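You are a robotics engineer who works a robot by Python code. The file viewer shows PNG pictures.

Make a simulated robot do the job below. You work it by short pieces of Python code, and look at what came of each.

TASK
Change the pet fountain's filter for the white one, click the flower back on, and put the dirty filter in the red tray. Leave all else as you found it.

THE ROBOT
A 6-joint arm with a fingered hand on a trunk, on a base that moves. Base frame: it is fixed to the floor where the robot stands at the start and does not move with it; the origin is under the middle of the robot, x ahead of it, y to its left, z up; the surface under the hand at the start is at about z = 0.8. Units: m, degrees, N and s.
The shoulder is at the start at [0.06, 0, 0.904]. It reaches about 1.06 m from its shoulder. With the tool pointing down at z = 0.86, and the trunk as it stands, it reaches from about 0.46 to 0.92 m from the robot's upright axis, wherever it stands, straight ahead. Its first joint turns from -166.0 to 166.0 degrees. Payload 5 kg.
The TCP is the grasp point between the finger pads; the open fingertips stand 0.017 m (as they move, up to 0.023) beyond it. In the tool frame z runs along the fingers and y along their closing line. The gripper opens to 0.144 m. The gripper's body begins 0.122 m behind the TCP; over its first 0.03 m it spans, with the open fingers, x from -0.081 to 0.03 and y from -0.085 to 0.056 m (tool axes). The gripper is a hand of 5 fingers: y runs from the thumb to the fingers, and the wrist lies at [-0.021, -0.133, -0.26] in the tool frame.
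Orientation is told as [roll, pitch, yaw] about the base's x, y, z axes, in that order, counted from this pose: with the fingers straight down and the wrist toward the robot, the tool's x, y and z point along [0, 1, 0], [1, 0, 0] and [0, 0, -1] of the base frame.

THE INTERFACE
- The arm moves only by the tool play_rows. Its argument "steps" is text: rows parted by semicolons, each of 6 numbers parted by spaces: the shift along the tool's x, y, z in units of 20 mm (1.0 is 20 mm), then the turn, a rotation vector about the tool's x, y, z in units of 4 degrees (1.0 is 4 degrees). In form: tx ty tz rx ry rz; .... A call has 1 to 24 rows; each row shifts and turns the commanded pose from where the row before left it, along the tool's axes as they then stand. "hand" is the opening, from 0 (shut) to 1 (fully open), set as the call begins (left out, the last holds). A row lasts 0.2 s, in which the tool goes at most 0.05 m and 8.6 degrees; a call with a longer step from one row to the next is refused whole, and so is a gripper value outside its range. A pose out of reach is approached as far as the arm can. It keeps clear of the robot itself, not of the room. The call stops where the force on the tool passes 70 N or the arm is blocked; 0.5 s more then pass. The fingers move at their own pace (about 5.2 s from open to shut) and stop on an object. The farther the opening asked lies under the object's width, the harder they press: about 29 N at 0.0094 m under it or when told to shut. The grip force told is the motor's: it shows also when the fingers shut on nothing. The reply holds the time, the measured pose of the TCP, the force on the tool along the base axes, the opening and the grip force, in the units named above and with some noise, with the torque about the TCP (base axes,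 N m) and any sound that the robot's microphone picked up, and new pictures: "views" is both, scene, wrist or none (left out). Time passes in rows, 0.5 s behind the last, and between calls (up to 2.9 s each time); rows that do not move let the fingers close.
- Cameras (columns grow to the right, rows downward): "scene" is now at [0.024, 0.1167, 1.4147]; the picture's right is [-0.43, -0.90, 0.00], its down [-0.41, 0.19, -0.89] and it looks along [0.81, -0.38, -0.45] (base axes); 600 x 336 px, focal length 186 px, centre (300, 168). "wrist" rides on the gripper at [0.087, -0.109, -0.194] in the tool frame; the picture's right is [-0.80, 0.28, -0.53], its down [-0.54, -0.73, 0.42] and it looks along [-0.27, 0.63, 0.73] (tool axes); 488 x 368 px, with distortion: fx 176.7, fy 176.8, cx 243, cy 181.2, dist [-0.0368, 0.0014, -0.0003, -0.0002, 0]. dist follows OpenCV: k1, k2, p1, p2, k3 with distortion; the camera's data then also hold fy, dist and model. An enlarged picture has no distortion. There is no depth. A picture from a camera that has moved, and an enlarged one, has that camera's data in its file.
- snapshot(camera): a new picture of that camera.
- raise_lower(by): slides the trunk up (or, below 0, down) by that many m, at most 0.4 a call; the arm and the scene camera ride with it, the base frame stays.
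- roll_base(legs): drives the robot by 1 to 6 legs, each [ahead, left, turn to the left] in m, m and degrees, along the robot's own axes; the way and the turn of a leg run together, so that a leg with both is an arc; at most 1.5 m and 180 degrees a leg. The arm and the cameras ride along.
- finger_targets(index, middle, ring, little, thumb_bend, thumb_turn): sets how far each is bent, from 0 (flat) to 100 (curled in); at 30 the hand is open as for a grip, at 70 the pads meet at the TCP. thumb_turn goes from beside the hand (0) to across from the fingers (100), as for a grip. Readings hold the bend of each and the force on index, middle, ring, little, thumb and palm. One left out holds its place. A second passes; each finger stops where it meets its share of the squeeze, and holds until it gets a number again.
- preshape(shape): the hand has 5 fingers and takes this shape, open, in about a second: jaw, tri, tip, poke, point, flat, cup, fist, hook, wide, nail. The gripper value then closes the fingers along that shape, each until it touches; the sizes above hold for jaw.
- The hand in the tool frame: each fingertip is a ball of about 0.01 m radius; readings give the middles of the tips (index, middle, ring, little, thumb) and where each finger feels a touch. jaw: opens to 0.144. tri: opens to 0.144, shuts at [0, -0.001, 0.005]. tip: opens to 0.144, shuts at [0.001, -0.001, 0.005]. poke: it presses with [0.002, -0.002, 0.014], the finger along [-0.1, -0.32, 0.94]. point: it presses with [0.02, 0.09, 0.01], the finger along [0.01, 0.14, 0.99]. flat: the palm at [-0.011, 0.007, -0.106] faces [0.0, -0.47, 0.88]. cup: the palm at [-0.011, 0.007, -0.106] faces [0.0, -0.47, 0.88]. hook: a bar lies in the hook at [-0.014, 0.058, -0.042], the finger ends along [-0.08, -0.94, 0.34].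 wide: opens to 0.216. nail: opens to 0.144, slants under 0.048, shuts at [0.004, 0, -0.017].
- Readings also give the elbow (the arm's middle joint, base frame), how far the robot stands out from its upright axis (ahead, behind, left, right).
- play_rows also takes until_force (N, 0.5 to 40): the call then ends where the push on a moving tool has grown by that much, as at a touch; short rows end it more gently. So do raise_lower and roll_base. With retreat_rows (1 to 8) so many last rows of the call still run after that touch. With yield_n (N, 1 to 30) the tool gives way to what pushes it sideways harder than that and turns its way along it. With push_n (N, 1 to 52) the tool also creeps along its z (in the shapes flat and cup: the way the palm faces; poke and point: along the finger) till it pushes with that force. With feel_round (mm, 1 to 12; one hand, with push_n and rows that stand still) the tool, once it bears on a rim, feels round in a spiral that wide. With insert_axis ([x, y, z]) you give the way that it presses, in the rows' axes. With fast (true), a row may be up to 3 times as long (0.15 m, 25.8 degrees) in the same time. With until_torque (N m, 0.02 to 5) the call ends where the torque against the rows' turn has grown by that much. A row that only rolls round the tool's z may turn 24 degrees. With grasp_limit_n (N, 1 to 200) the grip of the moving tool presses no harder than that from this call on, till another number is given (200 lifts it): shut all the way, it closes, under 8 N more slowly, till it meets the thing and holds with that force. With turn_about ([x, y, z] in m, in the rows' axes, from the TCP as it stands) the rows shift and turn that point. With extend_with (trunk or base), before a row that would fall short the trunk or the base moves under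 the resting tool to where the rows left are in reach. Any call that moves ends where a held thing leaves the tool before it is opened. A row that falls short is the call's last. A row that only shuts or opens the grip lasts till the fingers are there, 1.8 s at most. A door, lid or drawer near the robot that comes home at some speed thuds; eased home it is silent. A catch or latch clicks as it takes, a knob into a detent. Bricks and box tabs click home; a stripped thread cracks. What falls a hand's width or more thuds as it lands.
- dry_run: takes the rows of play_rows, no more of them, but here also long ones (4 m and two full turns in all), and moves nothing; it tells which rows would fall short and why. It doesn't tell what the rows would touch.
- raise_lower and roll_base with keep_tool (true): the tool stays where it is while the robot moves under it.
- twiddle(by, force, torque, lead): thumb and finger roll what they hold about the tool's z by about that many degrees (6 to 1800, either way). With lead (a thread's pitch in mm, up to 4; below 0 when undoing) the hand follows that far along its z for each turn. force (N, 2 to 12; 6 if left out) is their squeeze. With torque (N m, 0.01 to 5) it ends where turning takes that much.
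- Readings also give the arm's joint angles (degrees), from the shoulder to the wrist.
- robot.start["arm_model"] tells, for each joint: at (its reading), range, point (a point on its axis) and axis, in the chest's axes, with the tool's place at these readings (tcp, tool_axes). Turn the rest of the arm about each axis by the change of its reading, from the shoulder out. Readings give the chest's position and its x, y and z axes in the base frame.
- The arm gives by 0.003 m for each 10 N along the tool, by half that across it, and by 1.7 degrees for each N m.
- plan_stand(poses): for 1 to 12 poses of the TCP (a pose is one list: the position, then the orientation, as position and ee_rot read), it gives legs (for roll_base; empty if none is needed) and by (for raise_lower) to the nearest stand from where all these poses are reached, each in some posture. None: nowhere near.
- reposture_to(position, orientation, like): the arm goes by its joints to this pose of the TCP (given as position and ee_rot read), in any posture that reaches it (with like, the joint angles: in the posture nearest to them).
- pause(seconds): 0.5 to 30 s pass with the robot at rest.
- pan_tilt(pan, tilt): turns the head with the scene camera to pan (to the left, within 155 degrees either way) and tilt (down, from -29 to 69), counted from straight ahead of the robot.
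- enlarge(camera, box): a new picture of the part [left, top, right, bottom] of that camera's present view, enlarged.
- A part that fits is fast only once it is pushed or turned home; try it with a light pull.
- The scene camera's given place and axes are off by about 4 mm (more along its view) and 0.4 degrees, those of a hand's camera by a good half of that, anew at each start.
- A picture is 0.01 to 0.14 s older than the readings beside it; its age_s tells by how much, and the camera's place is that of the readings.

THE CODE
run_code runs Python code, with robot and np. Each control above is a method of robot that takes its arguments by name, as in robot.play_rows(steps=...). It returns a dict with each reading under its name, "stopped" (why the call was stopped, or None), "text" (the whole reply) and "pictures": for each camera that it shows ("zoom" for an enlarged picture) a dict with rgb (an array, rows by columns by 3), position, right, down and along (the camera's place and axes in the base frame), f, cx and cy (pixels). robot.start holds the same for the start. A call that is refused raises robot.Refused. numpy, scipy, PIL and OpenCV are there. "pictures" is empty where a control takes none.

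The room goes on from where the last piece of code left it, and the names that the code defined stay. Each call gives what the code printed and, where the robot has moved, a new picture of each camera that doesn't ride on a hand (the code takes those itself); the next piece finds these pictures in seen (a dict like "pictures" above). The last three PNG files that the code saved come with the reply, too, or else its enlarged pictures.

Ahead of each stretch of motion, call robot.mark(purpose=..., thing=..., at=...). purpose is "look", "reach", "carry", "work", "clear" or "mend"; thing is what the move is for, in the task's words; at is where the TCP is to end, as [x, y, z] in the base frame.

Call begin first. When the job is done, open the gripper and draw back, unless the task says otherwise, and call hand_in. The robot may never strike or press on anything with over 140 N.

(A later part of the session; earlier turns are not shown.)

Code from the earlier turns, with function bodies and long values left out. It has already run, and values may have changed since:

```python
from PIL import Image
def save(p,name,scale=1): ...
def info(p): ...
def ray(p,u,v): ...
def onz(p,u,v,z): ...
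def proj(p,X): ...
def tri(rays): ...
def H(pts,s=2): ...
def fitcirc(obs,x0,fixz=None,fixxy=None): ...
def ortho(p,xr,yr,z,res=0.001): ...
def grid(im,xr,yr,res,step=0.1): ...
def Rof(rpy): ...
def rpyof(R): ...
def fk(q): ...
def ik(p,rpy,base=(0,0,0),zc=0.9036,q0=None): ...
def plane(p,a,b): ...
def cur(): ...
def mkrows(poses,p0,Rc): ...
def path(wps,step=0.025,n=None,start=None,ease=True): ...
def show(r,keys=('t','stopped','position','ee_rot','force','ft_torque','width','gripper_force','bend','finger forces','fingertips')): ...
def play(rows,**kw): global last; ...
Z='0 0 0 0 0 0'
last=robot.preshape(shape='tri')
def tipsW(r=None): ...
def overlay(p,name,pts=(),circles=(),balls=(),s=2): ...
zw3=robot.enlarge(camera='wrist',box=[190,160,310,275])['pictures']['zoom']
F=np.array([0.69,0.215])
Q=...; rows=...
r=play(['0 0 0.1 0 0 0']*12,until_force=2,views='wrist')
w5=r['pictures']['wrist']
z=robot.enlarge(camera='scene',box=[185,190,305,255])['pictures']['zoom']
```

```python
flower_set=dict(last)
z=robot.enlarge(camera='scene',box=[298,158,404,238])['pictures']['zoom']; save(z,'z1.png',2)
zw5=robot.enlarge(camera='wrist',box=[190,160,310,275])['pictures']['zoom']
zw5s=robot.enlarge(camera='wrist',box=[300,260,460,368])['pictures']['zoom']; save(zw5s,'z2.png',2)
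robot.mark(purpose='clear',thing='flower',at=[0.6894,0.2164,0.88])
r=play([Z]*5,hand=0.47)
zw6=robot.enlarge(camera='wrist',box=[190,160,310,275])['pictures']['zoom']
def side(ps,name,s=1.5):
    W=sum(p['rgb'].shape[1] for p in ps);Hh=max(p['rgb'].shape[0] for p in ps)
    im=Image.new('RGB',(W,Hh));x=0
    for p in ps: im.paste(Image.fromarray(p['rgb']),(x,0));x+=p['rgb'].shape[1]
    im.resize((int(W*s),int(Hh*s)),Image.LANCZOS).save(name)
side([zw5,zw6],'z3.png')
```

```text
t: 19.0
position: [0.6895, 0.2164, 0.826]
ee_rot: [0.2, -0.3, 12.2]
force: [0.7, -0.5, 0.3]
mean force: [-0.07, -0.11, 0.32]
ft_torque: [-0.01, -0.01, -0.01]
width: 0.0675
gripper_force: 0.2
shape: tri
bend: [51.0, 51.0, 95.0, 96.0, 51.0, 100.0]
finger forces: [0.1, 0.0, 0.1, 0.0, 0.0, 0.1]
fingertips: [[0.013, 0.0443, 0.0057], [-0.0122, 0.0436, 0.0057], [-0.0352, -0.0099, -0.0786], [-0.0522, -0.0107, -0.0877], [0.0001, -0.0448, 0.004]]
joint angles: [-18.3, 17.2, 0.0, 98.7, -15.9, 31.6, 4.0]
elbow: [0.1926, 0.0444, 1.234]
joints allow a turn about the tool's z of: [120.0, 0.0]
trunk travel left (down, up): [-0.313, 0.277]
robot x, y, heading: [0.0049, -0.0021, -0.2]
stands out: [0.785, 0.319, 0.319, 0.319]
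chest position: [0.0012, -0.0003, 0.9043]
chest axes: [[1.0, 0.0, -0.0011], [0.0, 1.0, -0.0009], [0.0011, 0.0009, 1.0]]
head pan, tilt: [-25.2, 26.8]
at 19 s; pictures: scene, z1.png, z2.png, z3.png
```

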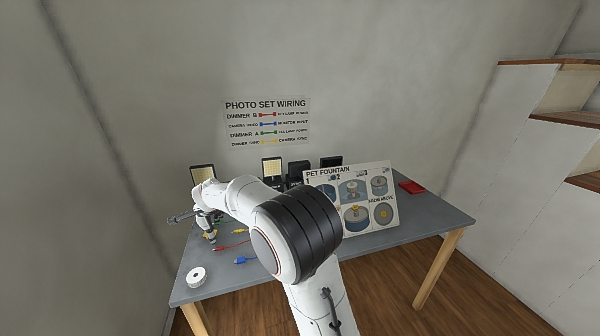

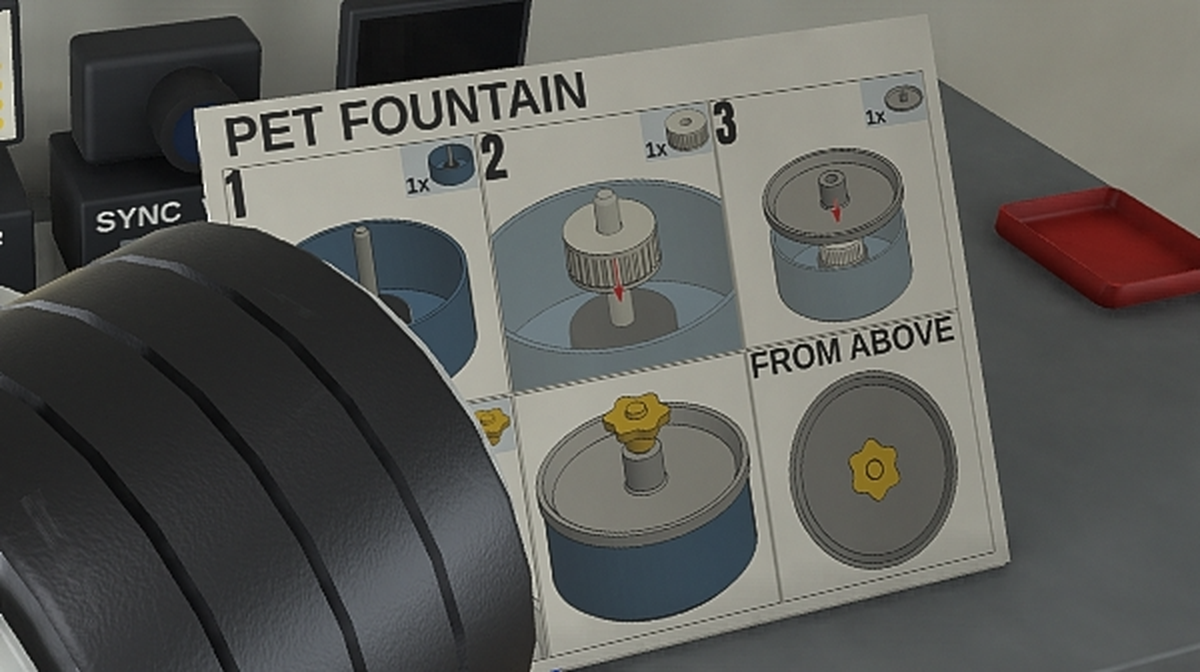

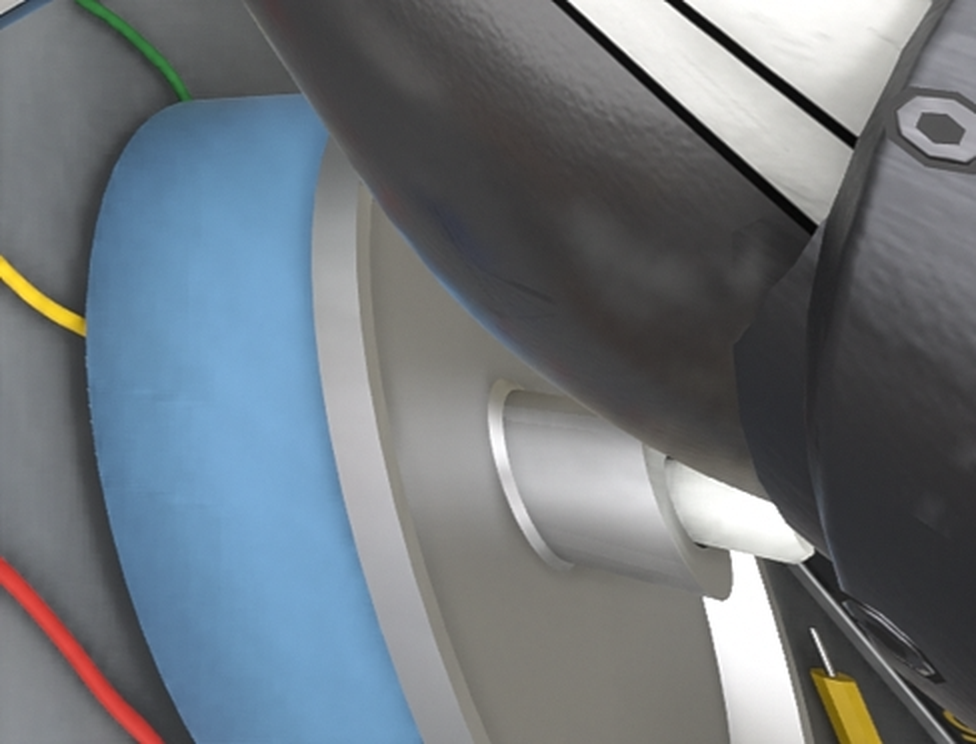

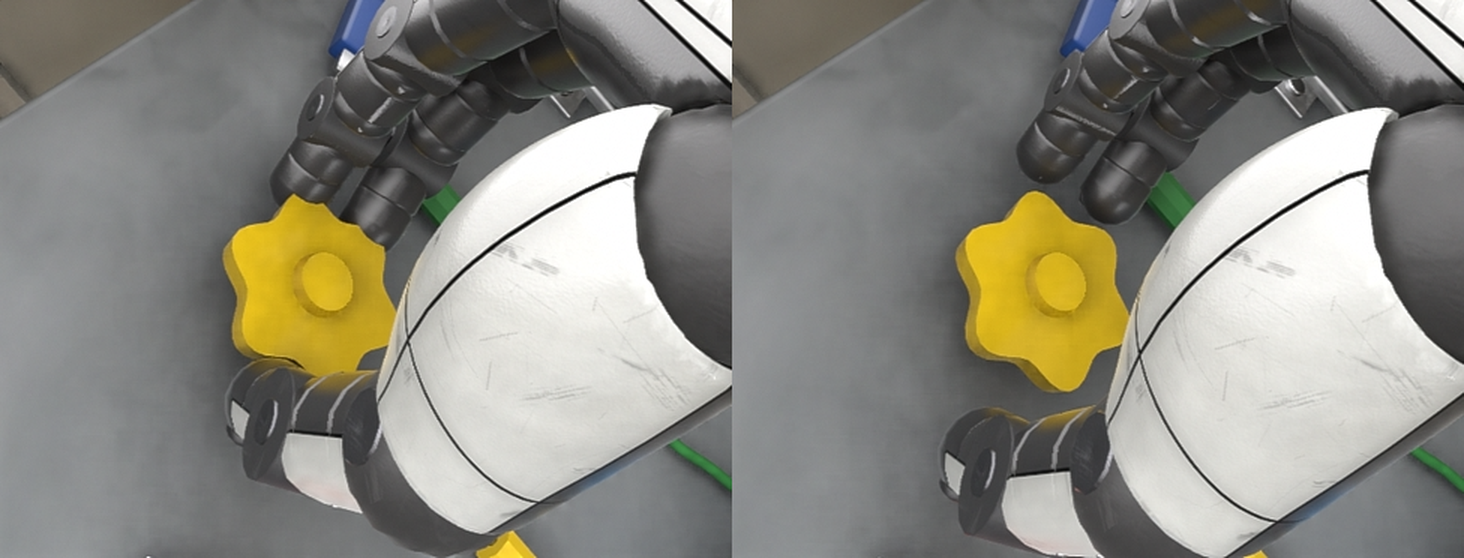

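```python
C=np.array([0.6843,-0.0455])
robot.mark(purpose='reach',thing='fountain lid',at=[C[0],C[1],0.895])
rows,Q=path([[0.6895,0.2155,0.865,0,0,12],[0.688,0.14,0.935,0,0,8],[C[0],0.0,0.95,0,0,1],[C[0],C[1],0.92,0,0,0]],n=16)
r=play(rows,views='wrist')
zw7=robot.enlarge(camera='wrist',box=[190,160,310,275])['pictures']['zoom']
T=tipsW()
overlay(zw7,'z1.png',balls=[(T[i],0.01) for i in (0,1,4)],circles=[(C[0],C[1],0.871,0.0178),(C[0],C[1],0.903,0.0158),(C[0],C[1],0.924,0.0065)])
overlay(zw5s,'z2.png',circles=[(C[0],C[1],0.871,0.0178),(C[0],C[1],0.903,0.0158),(C[0],C[1],0.924,0.0065),(C[0],C[1],0.8,0.085),(C[0],C[1],0.883,0.088)])
```

```text
t: 22.7
position: [0.6841, -0.0461, 0.9198]
ee_rot: [-0.2, 0.2, 0.1]
force: [0.4, 0.8, -0.1]
ft_torque: [-0.01, 0.01, 0.03]
width: 0.0676
gripper_force: 0.1
shape: tri
bend: [51.0, 51.0, 95.0, 96.0, 51.0, 100.0]
finger forces: [0.0, 0.0, 0.0, 0.0, 0.1, 0.1]
fingertips: [[0.013, 0.0443, 0.0057], [-0.0122, 0.0436, 0.0057], [-0.0352, -0.0099, -0.0786], [-0.0522, -0.0107, -0.0877], [0.0009, -0.0447, 0.0043]]
joint angles: [7.7, 8.0, 0.0, 96.9, -4.3, 45.0, -23.8]
elbow: [0.1463, -0.0125, 1.248]
joints allow a turn about the tool's z of: [120.0, -100.0]
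trunk travel left (down, up): [-0.313, 0.277]
robot x, y, heading: [0.0049, -0.0021, -0.2]
stands out: [0.777, 0.319, 0.319, 0.319]
chest position: [0.0005, 0.0, 0.9049]
chest axes: [[1.0, 0.0, -0.001], [0.0, 1.0, -0.0002], [0.001, 0.0002, 1.0]]
head pan, tilt: [-25.2, 26.8]
at 23 s; pictures: scene, z1.png, z2.png
```

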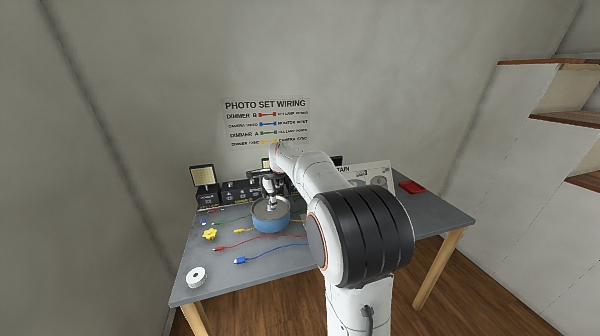

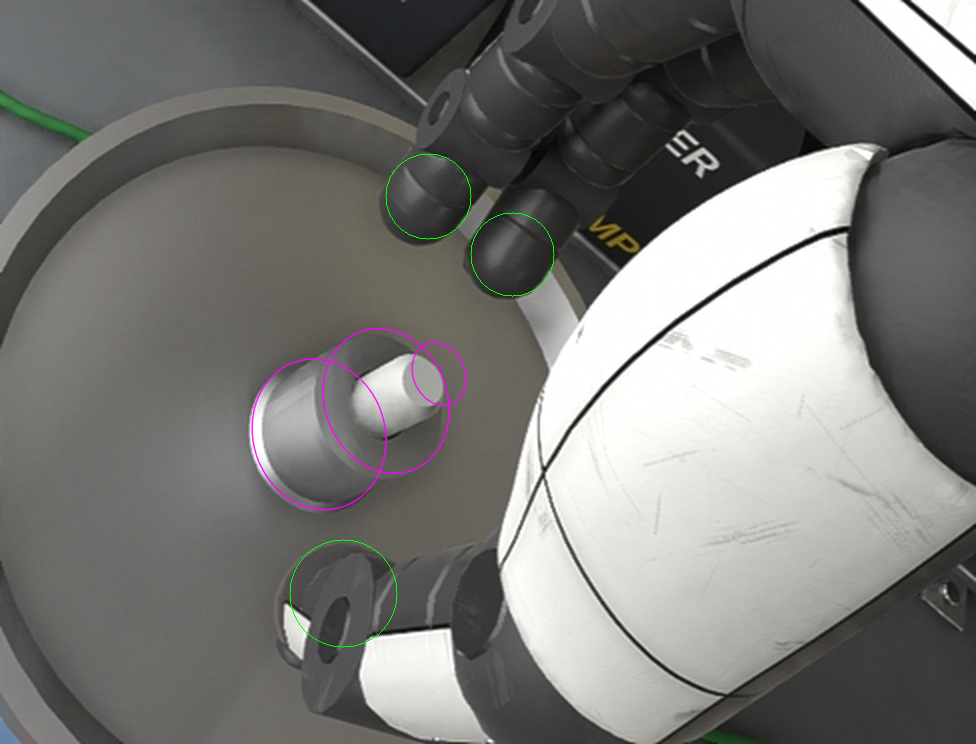

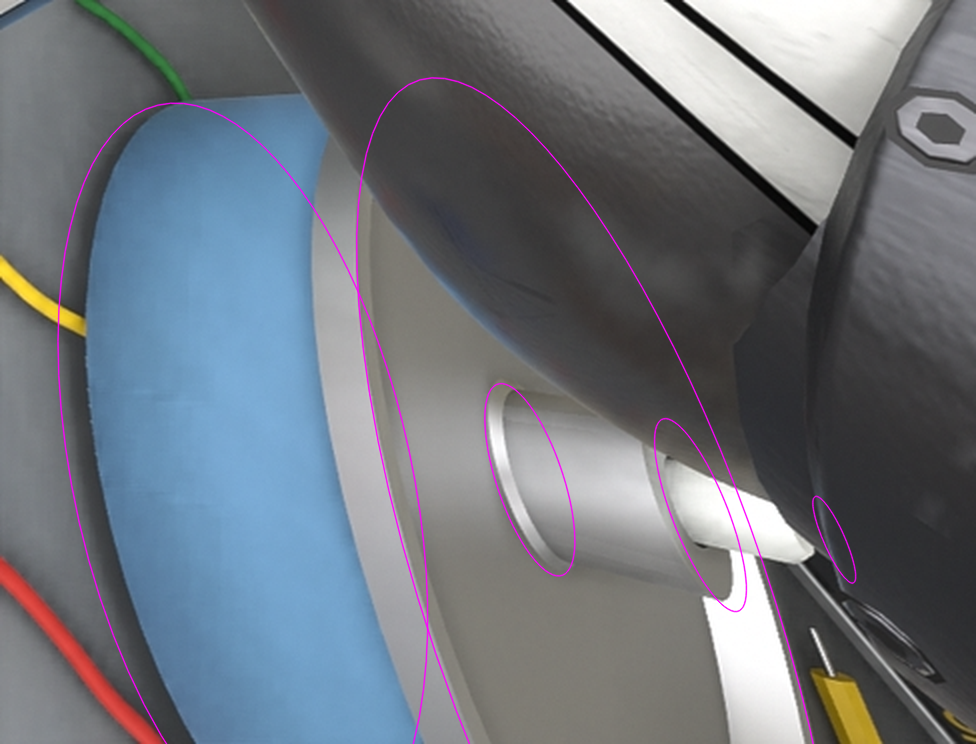

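```python
zw7s=robot.enlarge(camera='wrist',box=[205,195,265,245])['pictures']['zoom']; r7=dict(last)
rows,Q=path([[C[0],C[1],0.8945,0,0,0]],n=4)
r=play(rows+[Z]*6,hand=0.05,grasp_limit_n=22)
zw8=robot.enlarge(camera='wrist',box=[190,160,310,275])['pictures']['zoom'];save(zw8,'z1.png',2)
```

```text
t: 24.9
position: [0.6837, -0.0434, 0.8973]
ee_rot: [0.2, -0.1, -0.4]
force: [2.9, 1.2, 4.3]
mean force: [2.39, 1.63, 3.08]
ft_torque: [0.03, -0.03, 0.02]
width: 0.0231
gripper_force: 22.2
shape: tri
bend: [65.0, 64.0, 100.0, 100.0, 62.0, 100.0]
finger forces: [11.2, 11.1, 0.1, 0.0, 18.4, 0.0]
fingertips: [[0.0122, 0.0189, 0.0056], [-0.0129, 0.021, 0.0051], [-0.0355, -0.0077, -0.0917], [-0.0517, -0.0078, -0.099], [0.0003, -0.0232, 0.0042]]
touch: [[0.0081, 0.0128, 0.0067], [-0.0108, 0.0136, 0.0049], -, -, [-0.0023, -0.0163, 0.0044]]
joint angles: [7.7, 8.6, 0.0, 99.5, -2.4, 40.7, -22.8]
elbow: [0.1495, -0.0139, 1.2472]
joints allow a turn about the tool's z of: [130.0, -110.0]
trunk travel left (down, up): [-0.313, 0.277]
robot x, y, heading: [0.0049, -0.0021, -0.2]
stands out: [0.762, 0.319, 0.319, 0.319]
chest position: [0.0005, 0.0001, 0.9049]
chest axes: [[1.0, 0.0, -0.001], [0.0, 1.0, -0.0004], [0.001, 0.0004, 1.0]]
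head pan, tilt: [-25.2, 26.8]
at 25 s; pictures: scene, z1.png
```

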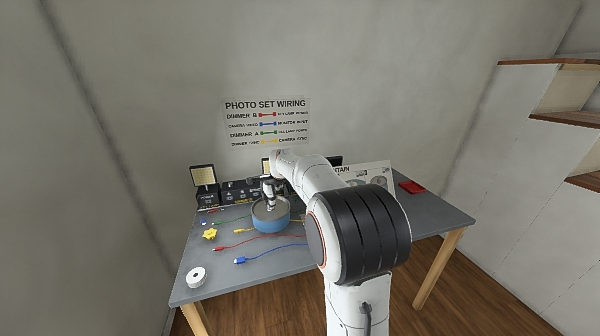

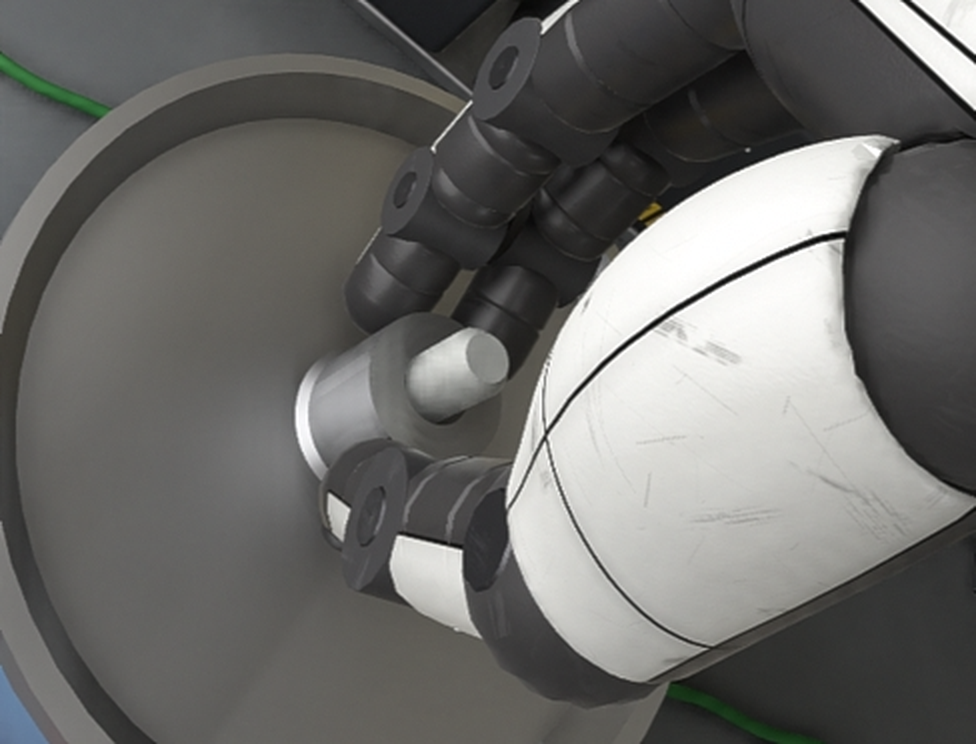

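```python
lid_grasp=dict(last)
L=np.array([0.492,-0.018])
robot.mark(purpose='carry',thing='fountain lid',at=[L[0],L[1],0.829])
r=play(['0.05 0.02 -0.15 0 0 0','0.02 0 -0.25 0 0 0']+['0 0 -0.45 0 0 0']*7+['0 0 -0.3 0 0 0'],until_force=15)
zw9=robot.enlarge(camera='wrist',box=[190,160,310,275])['pictures']['zoom'];save(zw9,'z1.png',2); r9=dict(last)
z=robot.enlarge(camera='scene',box=[240,175,300,240])['pictures']['zoom']; save(z,'z2.png',2)
```

```text
t: 28.4
position: [0.6829, -0.0439, 0.9724]
ee_rot: [0.3, 0.1, -0.5]
force: [0.1, 1.3, -0.9]
ft_torque: [-0.03, 0.01, 0.0]
width: 0.0228
gripper_force: 22.0
shape: tri
bend: [65.0, 64.0, 100.0, 100.0, 62.0, 100.0]
finger forces: [9.2, 11.3, 0.0, 0.1, 19.1, 0.0]
fingertips: [[0.0117, 0.0185, 0.0056], [-0.0129, 0.021, 0.0051], [-0.0362, -0.0065, -0.0926], [-0.0513, -0.0084, -0.0998], [-0.001, -0.0243, 0.0038]]
touch: [[0.0083, 0.0136, 0.0055], [-0.0114, 0.0139, 0.0047], -, -, [-0.0028, -0.0165, 0.0046]]
joint angles: [7.7, 6.8, 0.0, 91.1, -7.6, 53.0, -24.2]
elbow: [0.1399, -0.0088, 1.2505]
joints allow a turn about the tool's z of: [110.0, -100.0]
trunk travel left (down, up): [-0.313, 0.277]
robot x, y, heading: [0.0049, -0.0021, -0.2]
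stands out: [0.76, 0.319, 0.319, 0.319]
chest position: [0.0005, 0.0, 0.9048]
chest axes: [[1.0, 0.0, -0.0011], [0.0, 1.0, -0.0002], [0.0011, 0.0002, 1.0]]
head pan, tilt: [-25.2, 26.8]
at 28 s; pictures: scene, z1.png, z2.png
```

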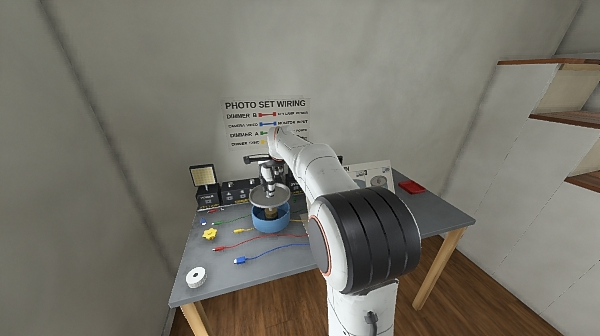

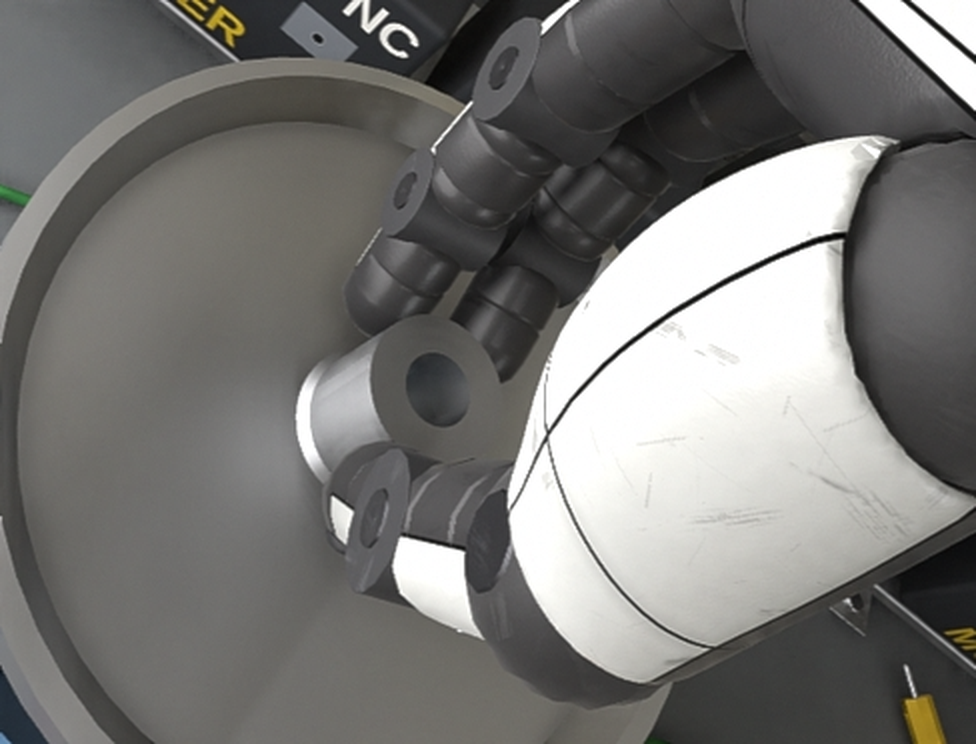

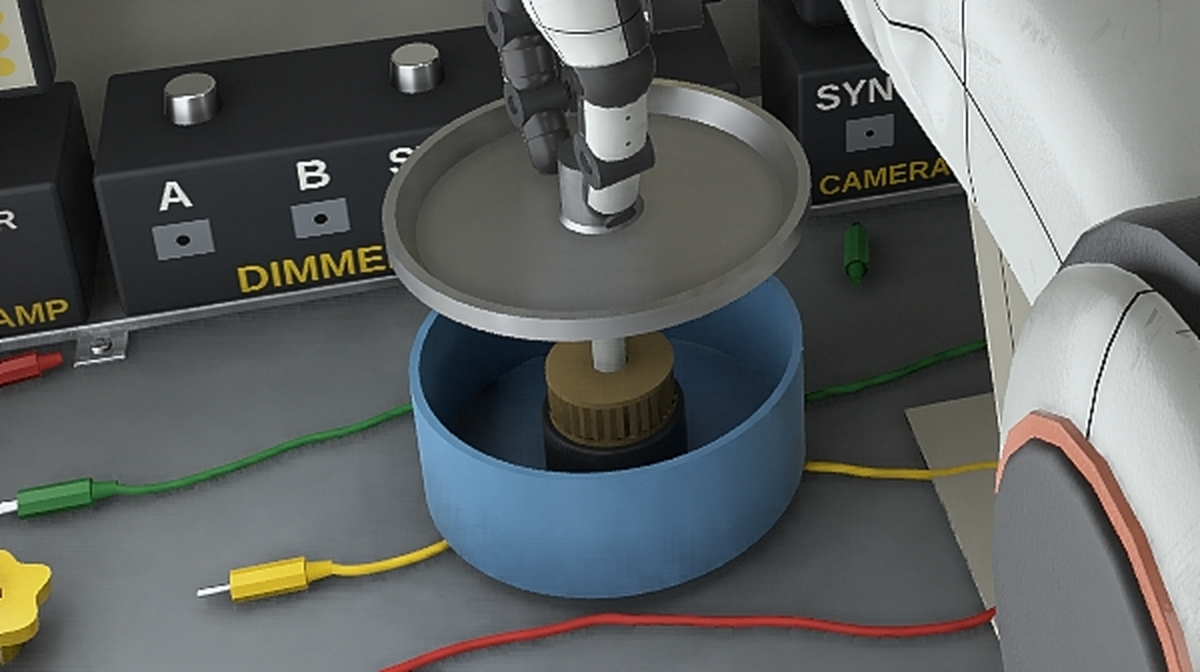

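```python
zs_d=z
rows,Q=path([[0.57,-0.026,0.97,0,0,0],[0.498,-0.018,0.93,0,0,0],[L[0],L[1],0.845,0,0,0]],n=15)
print(robot.dry_run(steps='; '.join(rows+['0 0 1 0 0 0']))['text'])
r=play(rows)
r=play(['0 0 0.1 0 0 0']*14,until_force=2.5,views='wrist')
w10=r['pictures']['wrist'];save(w10,'w.png',2)
z=robot.enlarge(camera='scene',box=[220,190,330,270])['pictures']['zoom']; save(z,'z2.png',2)
```

```text
every row is in reach
fingertips at the last pose, as now bent (base frame): [[0.512, -0.007, 0.819], [0.515, -0.032, 0.82], [0.488, -0.055, 0.918], [0.486, -0.071, 0.925], [0.47, -0.021, 0.82]]
t: 32.4
position: [0.4938, -0.0192, 0.8455]
ee_rot: [-0.4, -0.1, 0.0]
force: [-0.6, -1.1, -1.7]
ft_torque: [0.0, -0.01, -0.04]
width: 0.0226
gripper_force: 22.1
shape: tri
bend: [65.0, 64.0, 100.0, 100.0, 62.0, 100.0]
finger forces: [9.3, 11.3, 0.0, 0.0, 19.2, 0.0]
fingertips: [[0.0117, 0.0185, 0.0056], [-0.0129, 0.021, 0.0051], [-0.0362, -0.0065, -0.0926], [-0.0513, -0.0084, -0.0998], [-0.001, -0.0243, 0.0038]]
touch: [[0.0082, 0.0126, 0.0056], [-0.011, 0.0143, 0.0051], -, -, [-0.0029, -0.0157, 0.0042]]
joint angles: [7.5, -19.9, 0.0, 135.9, 1.5, 31.7, -22.8]
elbow: [-0.0255, 0.0116, 1.2478]
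joints allow a turn about the tool's z of: [0.0, 0.0]
trunk travel left (down, up): [-0.313, 0.277]
robot x, y, heading: [0.0049, -0.0021, -0.2]
stands out: [0.571, 0.319, 0.319, 0.319]
chest position: [0.0009, 0.0005, 0.9039]
chest axes: [[1.0, 0.0, -0.0004], [0.0, 1.0, -0.0003], [0.0004, 0.0003, 1.0]]
head pan, tilt: [-25.2, 26.8]
t: 34.7
position: [0.4945, -0.0189, 0.8317]
ee_rot: [-0.4, -0.2, -0.1]
force: [-0.4, 0.1, -1.3]
ft_torque: [-0.03, -0.04, -0.01]
width: 0.0221
gripper_force: 22.0
shape: tri
bend: [66.0, 64.0, 100.0, 100.0, 62.0, 100.0]
finger forces: [9.2, 10.9, 0.0, 0.1, 18.4, 0.0]
fingertips: [[0.0132, 0.0178, 0.0053], [-0.0125, 0.021, 0.0052], [-0.0362, -0.0065, -0.0926], [-0.0513, -0.0084, -0.0998], [-0.001, -0.0243, 0.0038]]
touch: [[0.008, 0.013, 0.0044], [-0.0103, 0.0137, 0.0056], -, -, [-0.0023, -0.0161, 0.0039]]
joint angles: [7.5, -18.9, 0.0, 137.1, 2.9, 29.0, -22.9]
elbow: [-0.0164, 0.0136, 1.2526]
joints allow a turn about the tool's z of: [0.0, 0.0]
trunk travel left (down, up): [-0.314, 0.276]
robot x, y, heading: [0.0049, -0.0021, -0.2]
stands out: [0.571, 0.319, 0.319, 0.319]
chest position: [0.0008, 0.0005, 0.9039]
chest axes: [[1.0, 0.0, -0.0003], [0.0, 1.0, -0.0003], [0.0003, 0.0003, 1.0]]
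head pan, tilt: [-25.2, 26.8]
stopped in row 9: the force on the tool changed by as much as was asked; the commanded pose now lies on the row's line, as far along as the tool got
at 35 s; pictures: scene, w.png, z2.png
```

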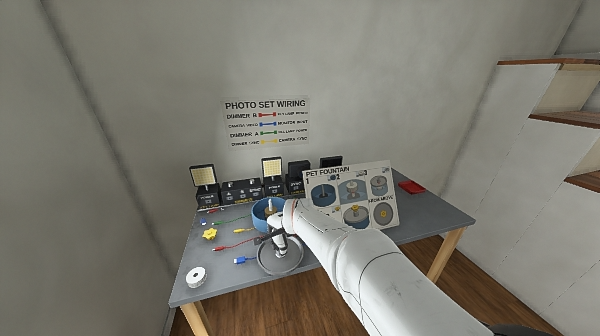

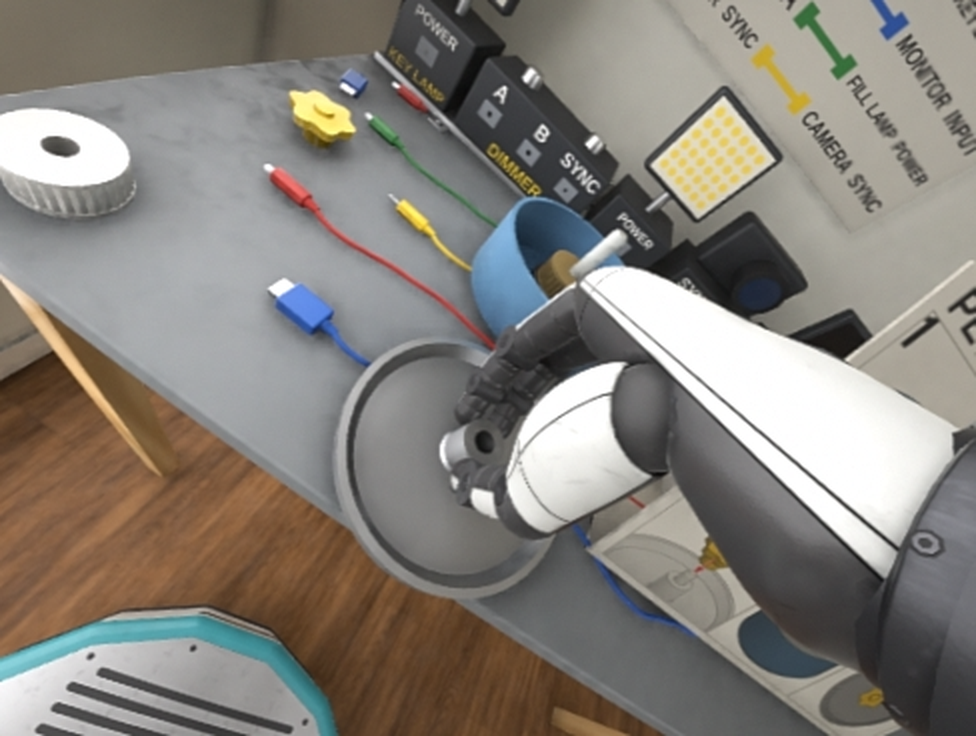

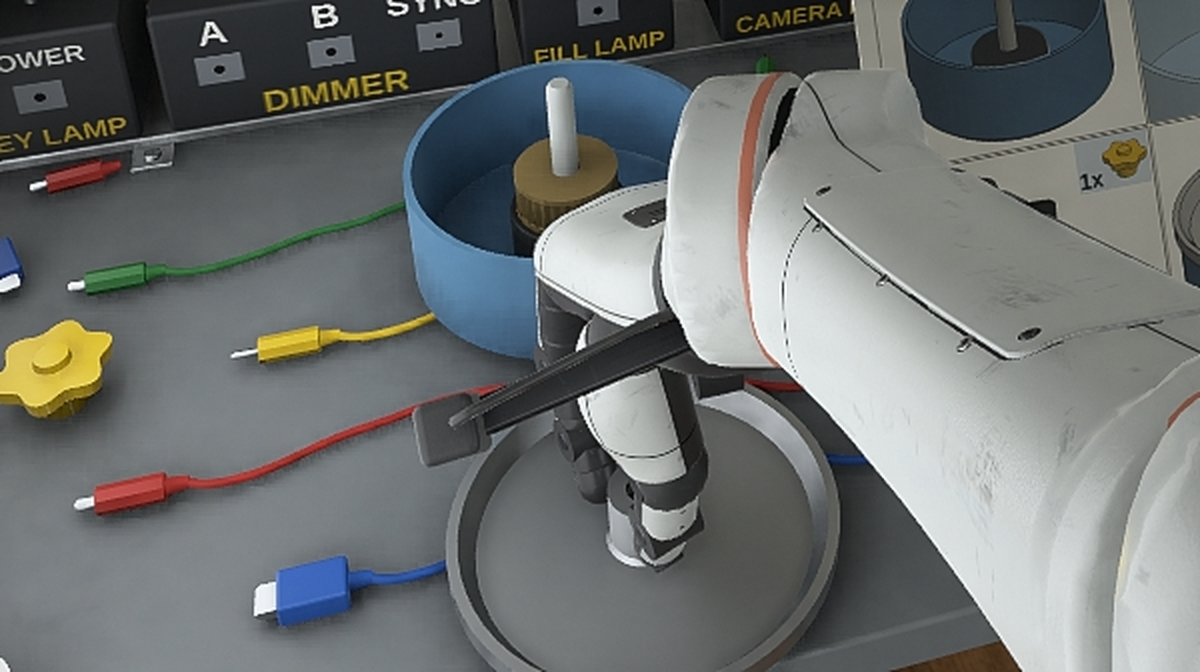

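```python
lid_set=dict(last); zs10=z
ax=(np.array([C[0],C[1],0.8]),np.array([0,0,1.]))
print('stem top',tri([ray(zs10,*H([(560,83)])[0]),ax]),'filter top',tri([ray(zs10,*H([(566,168)])[0]),ax]))
print(fitcirc([(zs_d,H([(545,370),(675,362),(612,403),(570,395),(655,391)]))],[C[0],C[1],0.86,0.0275],fixxy=C))
print(fitcirc([(zs_d,H([(551,416),(677,405),(614,447),(575,439),(657,435)]))],[C[0],C[1],0.86,0.0275],fixxy=C))
print('bowl inner',fitcirc([(zs_d,H([(419,370),(795,330),(600,467),(480,445),(720,430)]))],[C[0],C[1],0.86,0.08],fixxy=C))
zw10f=robot.enlarge(camera='wrist',box=[0,45,80,120])['pictures']['zoom']; save(zw10f,'z1.png',2)
zw10=robot.enlarge(camera='wrist',box=[190,160,310,275])['pictures']['zoom']
robot.mark(purpose='clear',thing='fountain lid',at=[0.4945,-0.0189,0.89])
r=play([Z]*5,hand=0.52)
zw11=robot.enlarge(camera='wrist',box=[190,160,310,275])['pictures']['zoom']
side([zw10,zw11],'z3.png')
```

```text
stem top (array([ 0.6839, -0.047 ,  0.9201]), [np.float64(0.0015897564662886567), np.float64(0.0015897564662886614)]) filter top (array([ 0.684 , -0.0467,  0.8639]), [np.float64(0.001190806383184114), np.float64(0.001190806383184136)])
(array([ 0.6843, -0.0455,  0.8644,  0.0281]), np.float64(0.00326966570467703))
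(array([ 0.6843, -0.0455,  0.8401,  0.0277]), np.float64(0.0030281477486985703))
bowl inner (array([ 0.6843, -0.0455,  0.8778,  0.0805]), np.float64(0.0031489376186020906))
t: 37.0
position: [0.4947, -0.0195, 0.8314]
ee_rot: [-0.4, -0.1, 0.0]
force: [-0.7, -0.3, 0.3]
mean force: [0.1, 0.19, 0.05]
ft_torque: [-0.02, 0.01, 0.02]
width: 0.0736
gripper_force: 0.1
shape: tri
bend: [49.0, 49.0, 95.0, 96.0, 49.0, 100.0]
finger forces: [0.1, 0.1, 0.0, 0.1, 0.1, 0.1]
fingertips: [[0.012, 0.047, 0.0071], [-0.0118, 0.0482, 0.0055], [-0.0347, -0.0099, -0.0782], [-0.0511, -0.0124, -0.0884], [-0.0001, -0.0474, 0.0049]]
joint angles: [7.6, -18.8, 0.0, 137.1, 3.1, 29.0, -23.2]
elbow: [-0.0144, 0.013, 1.2521]
joints allow a turn about the tool's z of: [0.0, 0.0]
trunk travel left (down, up): [-0.314, 0.276]
robot x, y, heading: [0.0049, -0.0021, -0.2]
stands out: [0.589, 0.319, 0.319, 0.319]
chest position: [0.0008, 0.0005, 0.9039]
chest axes: [[1.0, 0.0, -0.0003], [0.0, 1.0, -0.0003], [0.0003, 0.0003, 1.0]]
head pan, tilt: [-25.2, 26.8]
at 37 s; pictures: scene, z1.png, z3.png
```

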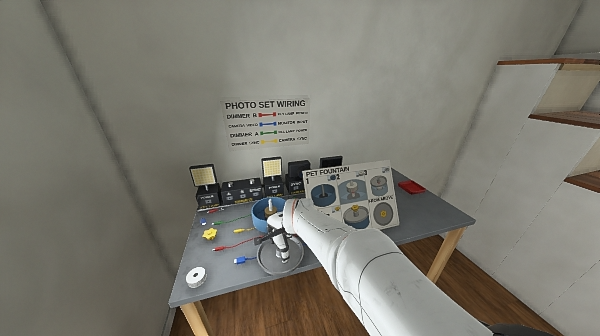

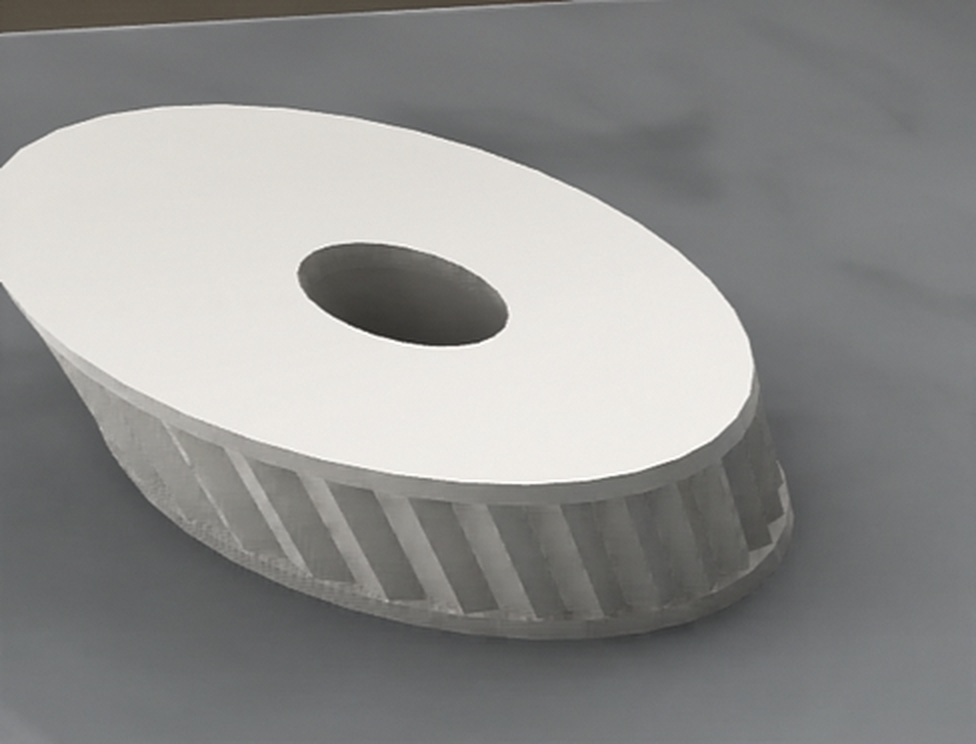

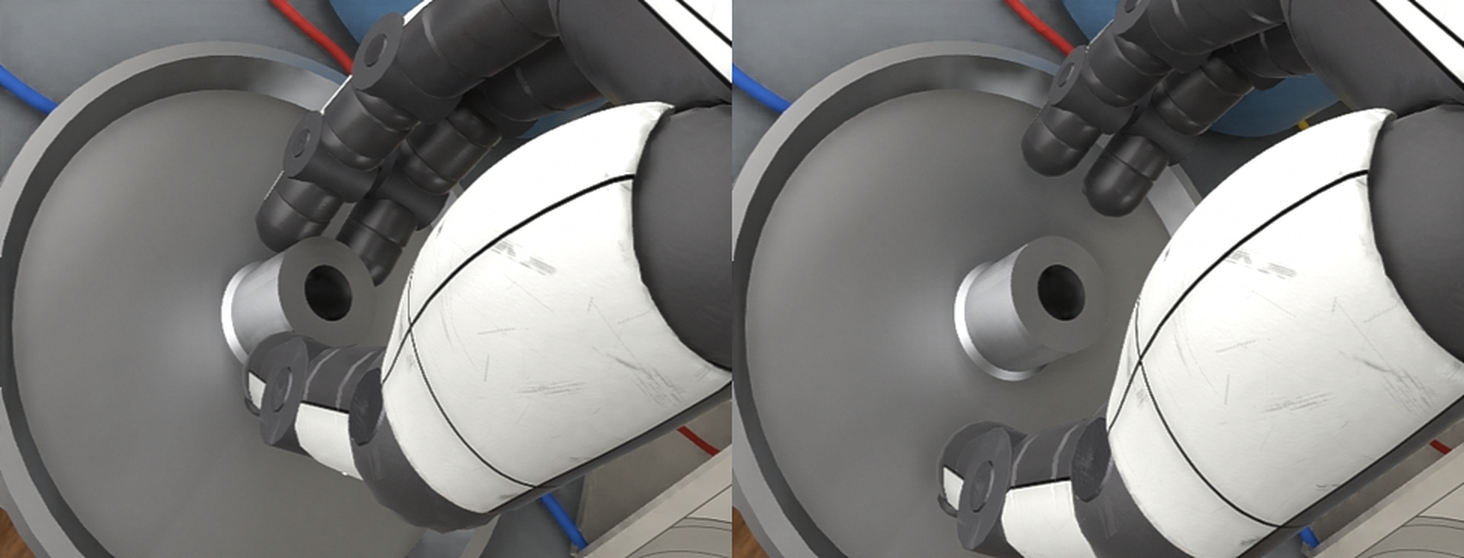

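```python
robot.mark(purpose='reach',thing='dirty filter',at=[C[0],C[1],0.858])
rows,Q=path([[0.499,-0.020,0.875,0,0,0],[0.575,-0.032,0.955,0,0,0],[0.66,-0.044,0.955,0,0,0],[C[0],C[1],0.915,0,0,0],[C[0],C[1],0.895,0,0,0]],n=17)
r=play(rows)
zw12=robot.enlarge(camera='wrist',box=[190,160,310,275])['pictures']['zoom']
overlay(zw12,'z1.png',circles=[(C[0],C[1],0.862,0.028),(C[0],C[1],0.838,0.028),(C[0],C[1],0.919,0.0048),(C[0],C[1],0.876,0.0805)])
z=robot.enlarge(camera='scene',box=[240,175,300,240])['pictures']['zoom']; save(z,'z2.png',2)
```

```text
t: 41.4
position: [0.6854, -0.0452, 0.897]
ee_rot: [0.1, 0.0, 0.1]
force: [-1.3, 0.3, -0.4]
ft_torque: [0.01, 0.03, -0.01]
width: 0.0736
gripper_force: 0.0
shape: tri
bend: [49.0, 49.0, 95.0, 96.0, 49.0, 100.0]
finger forces: [0.0, 0.0, 0.1, 0.0, 0.0, 0.0]
fingertips: [[0.012, 0.047, 0.0071], [-0.0118, 0.0482, 0.0055], [-0.0347, -0.0099, -0.0782], [-0.0511, -0.0124, -0.0884], [-0.0001, -0.0474, 0.0049]]
joint angles: [7.9, 8.7, 0.0, 99.5, -2.0, 41.0, -23.9]
elbow: [0.1516, -0.0118, 1.247]
joints allow a turn about the tool's z of: [130.0, -100.0]
trunk travel left (down, up): [-0.314, 0.276]
robot x, y, heading: [0.0049, -0.0021, -0.2]
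stands out: [0.779, 0.319, 0.319, 0.319]
chest position: [0.0007, 0.0005, 0.904]
chest axes: [[1.0, 0.0, -0.001], [0.0, 1.0, -0.0002], [0.001, 0.0002, 1.0]]
head pan, tilt: [-25.2, 26.8]
at 41 s; pictures: scene, z1.png, z2.png
```

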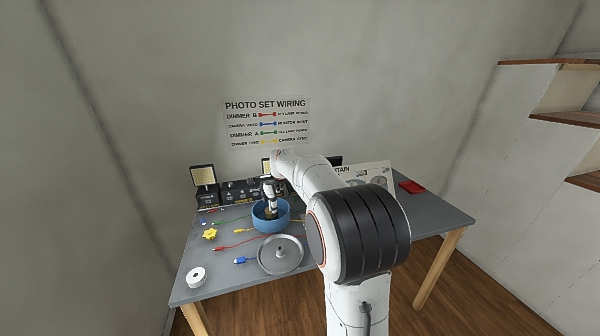

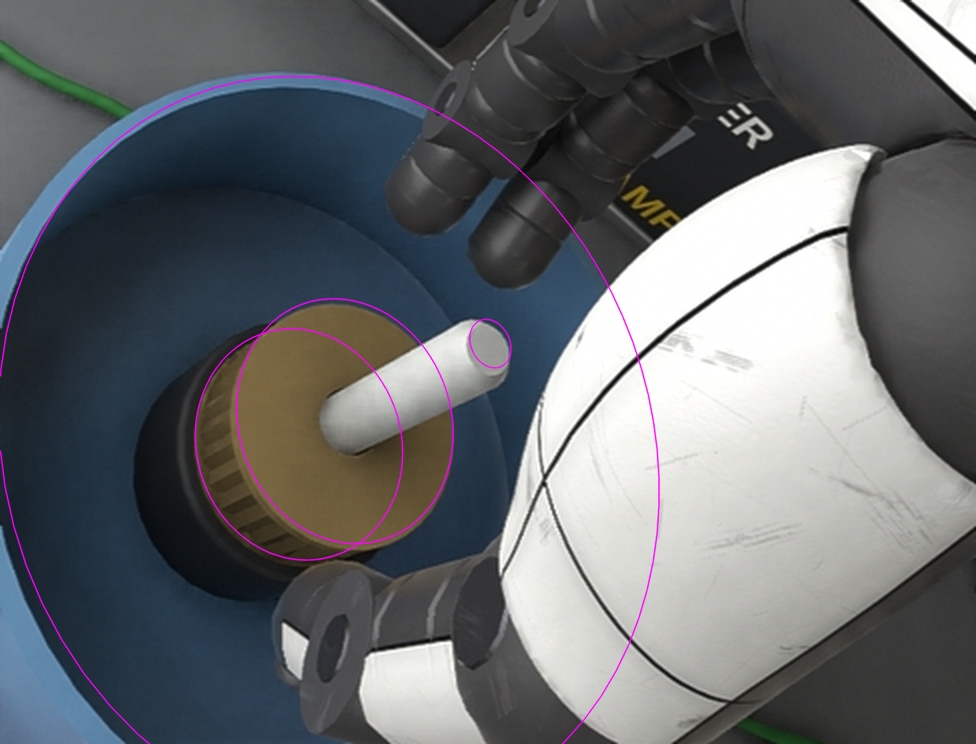

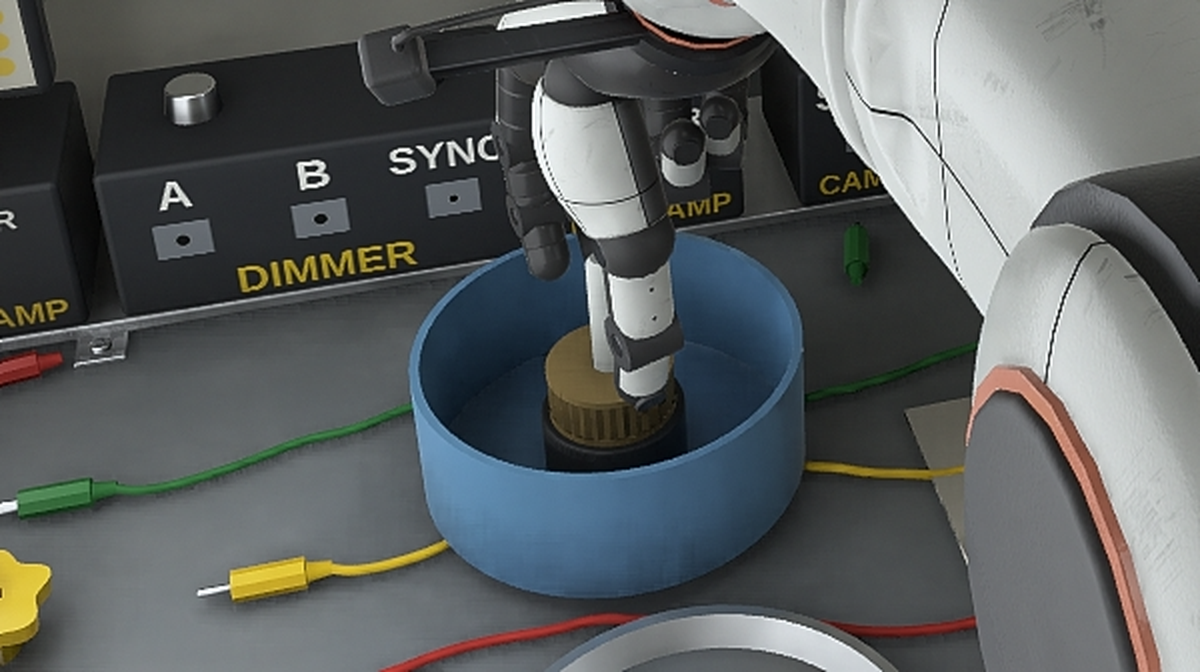

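```python
C=np.array([0.6843,-0.045])
rows,Q=path([[C[0],C[1],0.859,0,0,0]],n=6)
r=play(rows,until_force=4)
if r['stopped'] is None:
    r=play([Z]*6,hand=0.2,grasp_limit_n=15)
zw13=robot.enlarge(camera='wrist',box=[190,160,310,275])['pictures']['zoom'];save(zw13,'z1.png',2)
```

```text
t: 43.4
position: [0.683, -0.0452, 0.8565]
ee_rot: [0.2, 0.1, 0.1]
force: [1.0, 0.5, 0.7]
ft_torque: [0.0, 0.04, -0.01]
width: 0.0736
gripper_force: 0.0
shape: tri
bend: [49.0, 49.0, 95.0, 96.0, 49.0, 100.0]
finger forces: [0.1, 0.1, 0.0, 0.1, 0.0, 0.1]
fingertips: [[0.012, 0.047, 0.0071], [-0.0118, 0.0482, 0.0055], [-0.0347, -0.0099, -0.0782], [-0.0511, -0.0124, -0.0884], [-0.0001, -0.0474, 0.0049]]
joint angles: [7.9, 10.2, 0.0, 103.3, 1.0, 34.9, -24.0]
elbow: [0.1594, -0.0143, 1.247]
joints allow a turn about the tool's z of: [0.0, -110.0]
trunk travel left (down, up): [-0.314, 0.276]
robot x, y, heading: [0.0049, -0.0021, -0.2]
stands out: [0.777, 0.319, 0.319, 0.319]
chest position: [0.0008, 0.0005, 0.904]
chest axes: [[1.0, 0.0, -0.0011], [0.0, 1.0, -0.0002], [0.0011, 0.0002, 1.0]]
head pan, tilt: [-25.2, 26.8]
t: 45.8
position: [0.6842, -0.045, 0.8576]
ee_rot: [0.1, -0.1, 0.1]
force: [4.2, -1.1, -0.4]
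mean force: [2.89, -0.29, 0.22]
ft_torque: [0.0, -0.05, -0.01]
width: 0.0482
gripper_force: 15.3
shape: tri
bend: [57.0, 56.0, 100.0, 100.0, 56.0, 100.0]
finger forces: [8.0, 8.1, 0.0, 0.1, 11.2, 0.0]
fingertips: [[0.0134, 0.0339, 0.0057], [-0.0122, 0.035, 0.0063], [-0.0361, -0.007, -0.0929], [-0.0531, -0.007, -0.0998], [-0.0001, -0.0336, 0.0041]]
touch: [[0.0095, 0.026, 0.0058], [-0.0087, 0.0275, 0.0061], -, -, [-0.0002, -0.0248, 0.004]]
joint angles: [7.9, 10.2, 0.0, 103.3, 1.1, 34.7, -23.9]
elbow: [0.1594, -0.0143, 1.247]
joints allow a turn about the tool's z of: [0.0, -110.0]
trunk travel left (down, up): [-0.314, 0.276]
robot x, y, heading: [0.0049, -0.0021, -0.2]
stands out: [0.771, 0.319, 0.319, 0.319]
chest position: [0.001, 0.0005, 0.904]
chest axes: [[1.0, 0.0, -0.0013], [0.0, 1.0, -0.0002], [0.0013, 0.0002, 1.0]]
head pan, tilt: [-25.2, 26.8]
at 46 s; pictures: scene, z1.png
```

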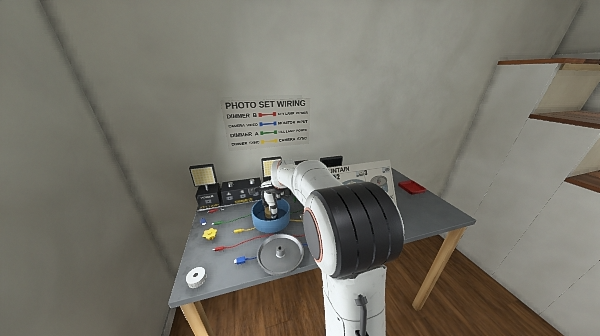

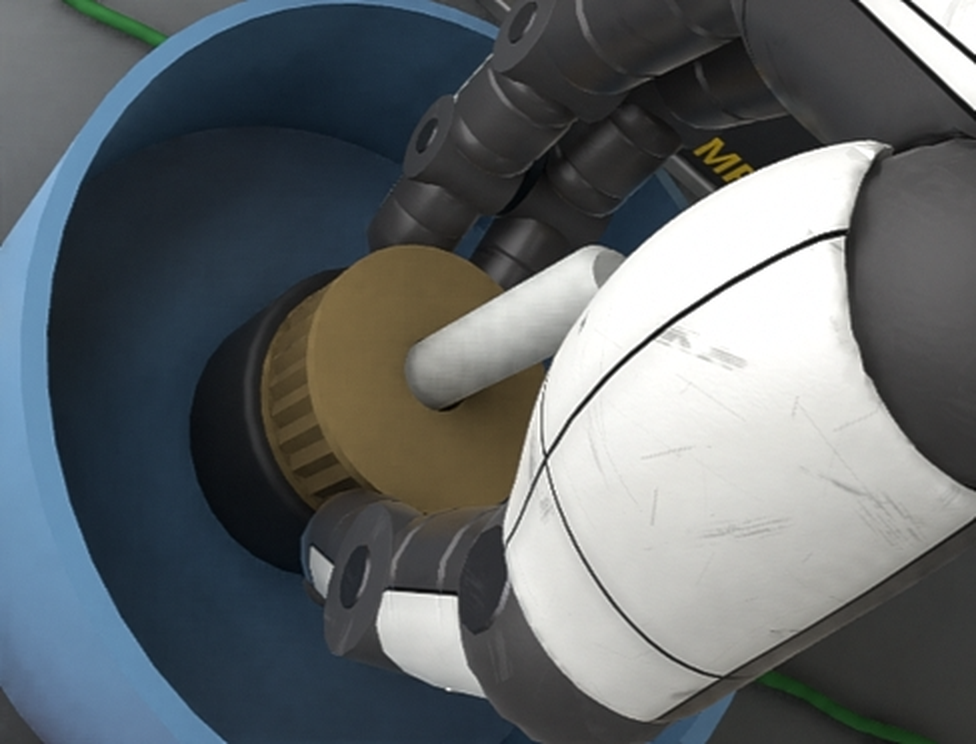

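```python
dirty_grasp=dict(last)
TR=np.array([0.592,-0.888])
robot.mark(purpose='carry',thing='dirty filter',at=[TR[0],TR[1],0.823])
rows,Q=path([[0.6853,-0.045,0.868,0,0,0],[0.6853,-0.045,0.962,0,0,0]],n=11)
r=play(rows)
r14=dict(last)
zw14=robot.enlarge(camera='wrist',box=[190,160,310,275])['pictures']['zoom'];save(zw14,'z1.png',2)
z=robot.enlarge(camera='scene',box=[240,175,300,240])['pictures']['zoom']; save(z,'z2.png',2); zs14=z
```

```text
t: 48.3
position: [0.6838, -0.0441, 0.9635]
ee_rot: [0.1, 0.0, 0.1]
force: [-0.8, 0.6, -0.2]
ft_torque: [-0.01, 0.0, -0.02]
width: 0.0475
gripper_force: 15.4
shape: tri
bend: [57.0, 57.0, 100.0, 100.0, 57.0, 100.0]
finger forces: [7.2, 6.9, 0.0, 0.0, 13.2, 0.0]
fingertips: [[0.0118, 0.0333, 0.0063], [-0.0123, 0.0339, 0.0061], [-0.0358, -0.0063, -0.0932], [-0.053, -0.0069, -0.1012], [0.0008, -0.0348, 0.0044]]
touch: [[0.0094, 0.0263, 0.0059], [-0.0089, 0.0267, 0.006], -, -, [-0.0002, -0.0267, 0.0047]]
joint angles: [7.8, 7.1, 0.0, 92.0, -6.6, 51.5, -24.8]
elbow: [0.1416, -0.0113, 1.2487]
joints allow a turn about the tool's z of: [120.0, -100.0]
trunk travel left (down, up): [-0.314, 0.276]
robot x, y, heading: [0.0049, -0.0021, -0.2]
stands out: [0.77, 0.319, 0.319, 0.319]
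chest position: [0.0006, 0.0005, 0.9041]
chest axes: [[1.0, 0.0, -0.0009], [0.0, 1.0, -0.0002], [0.0009, 0.0002, 1.0]]
head pan, tilt: [-25.2, 26.8]
at 48 s; pictures: scene, z1.png, z2.png
```

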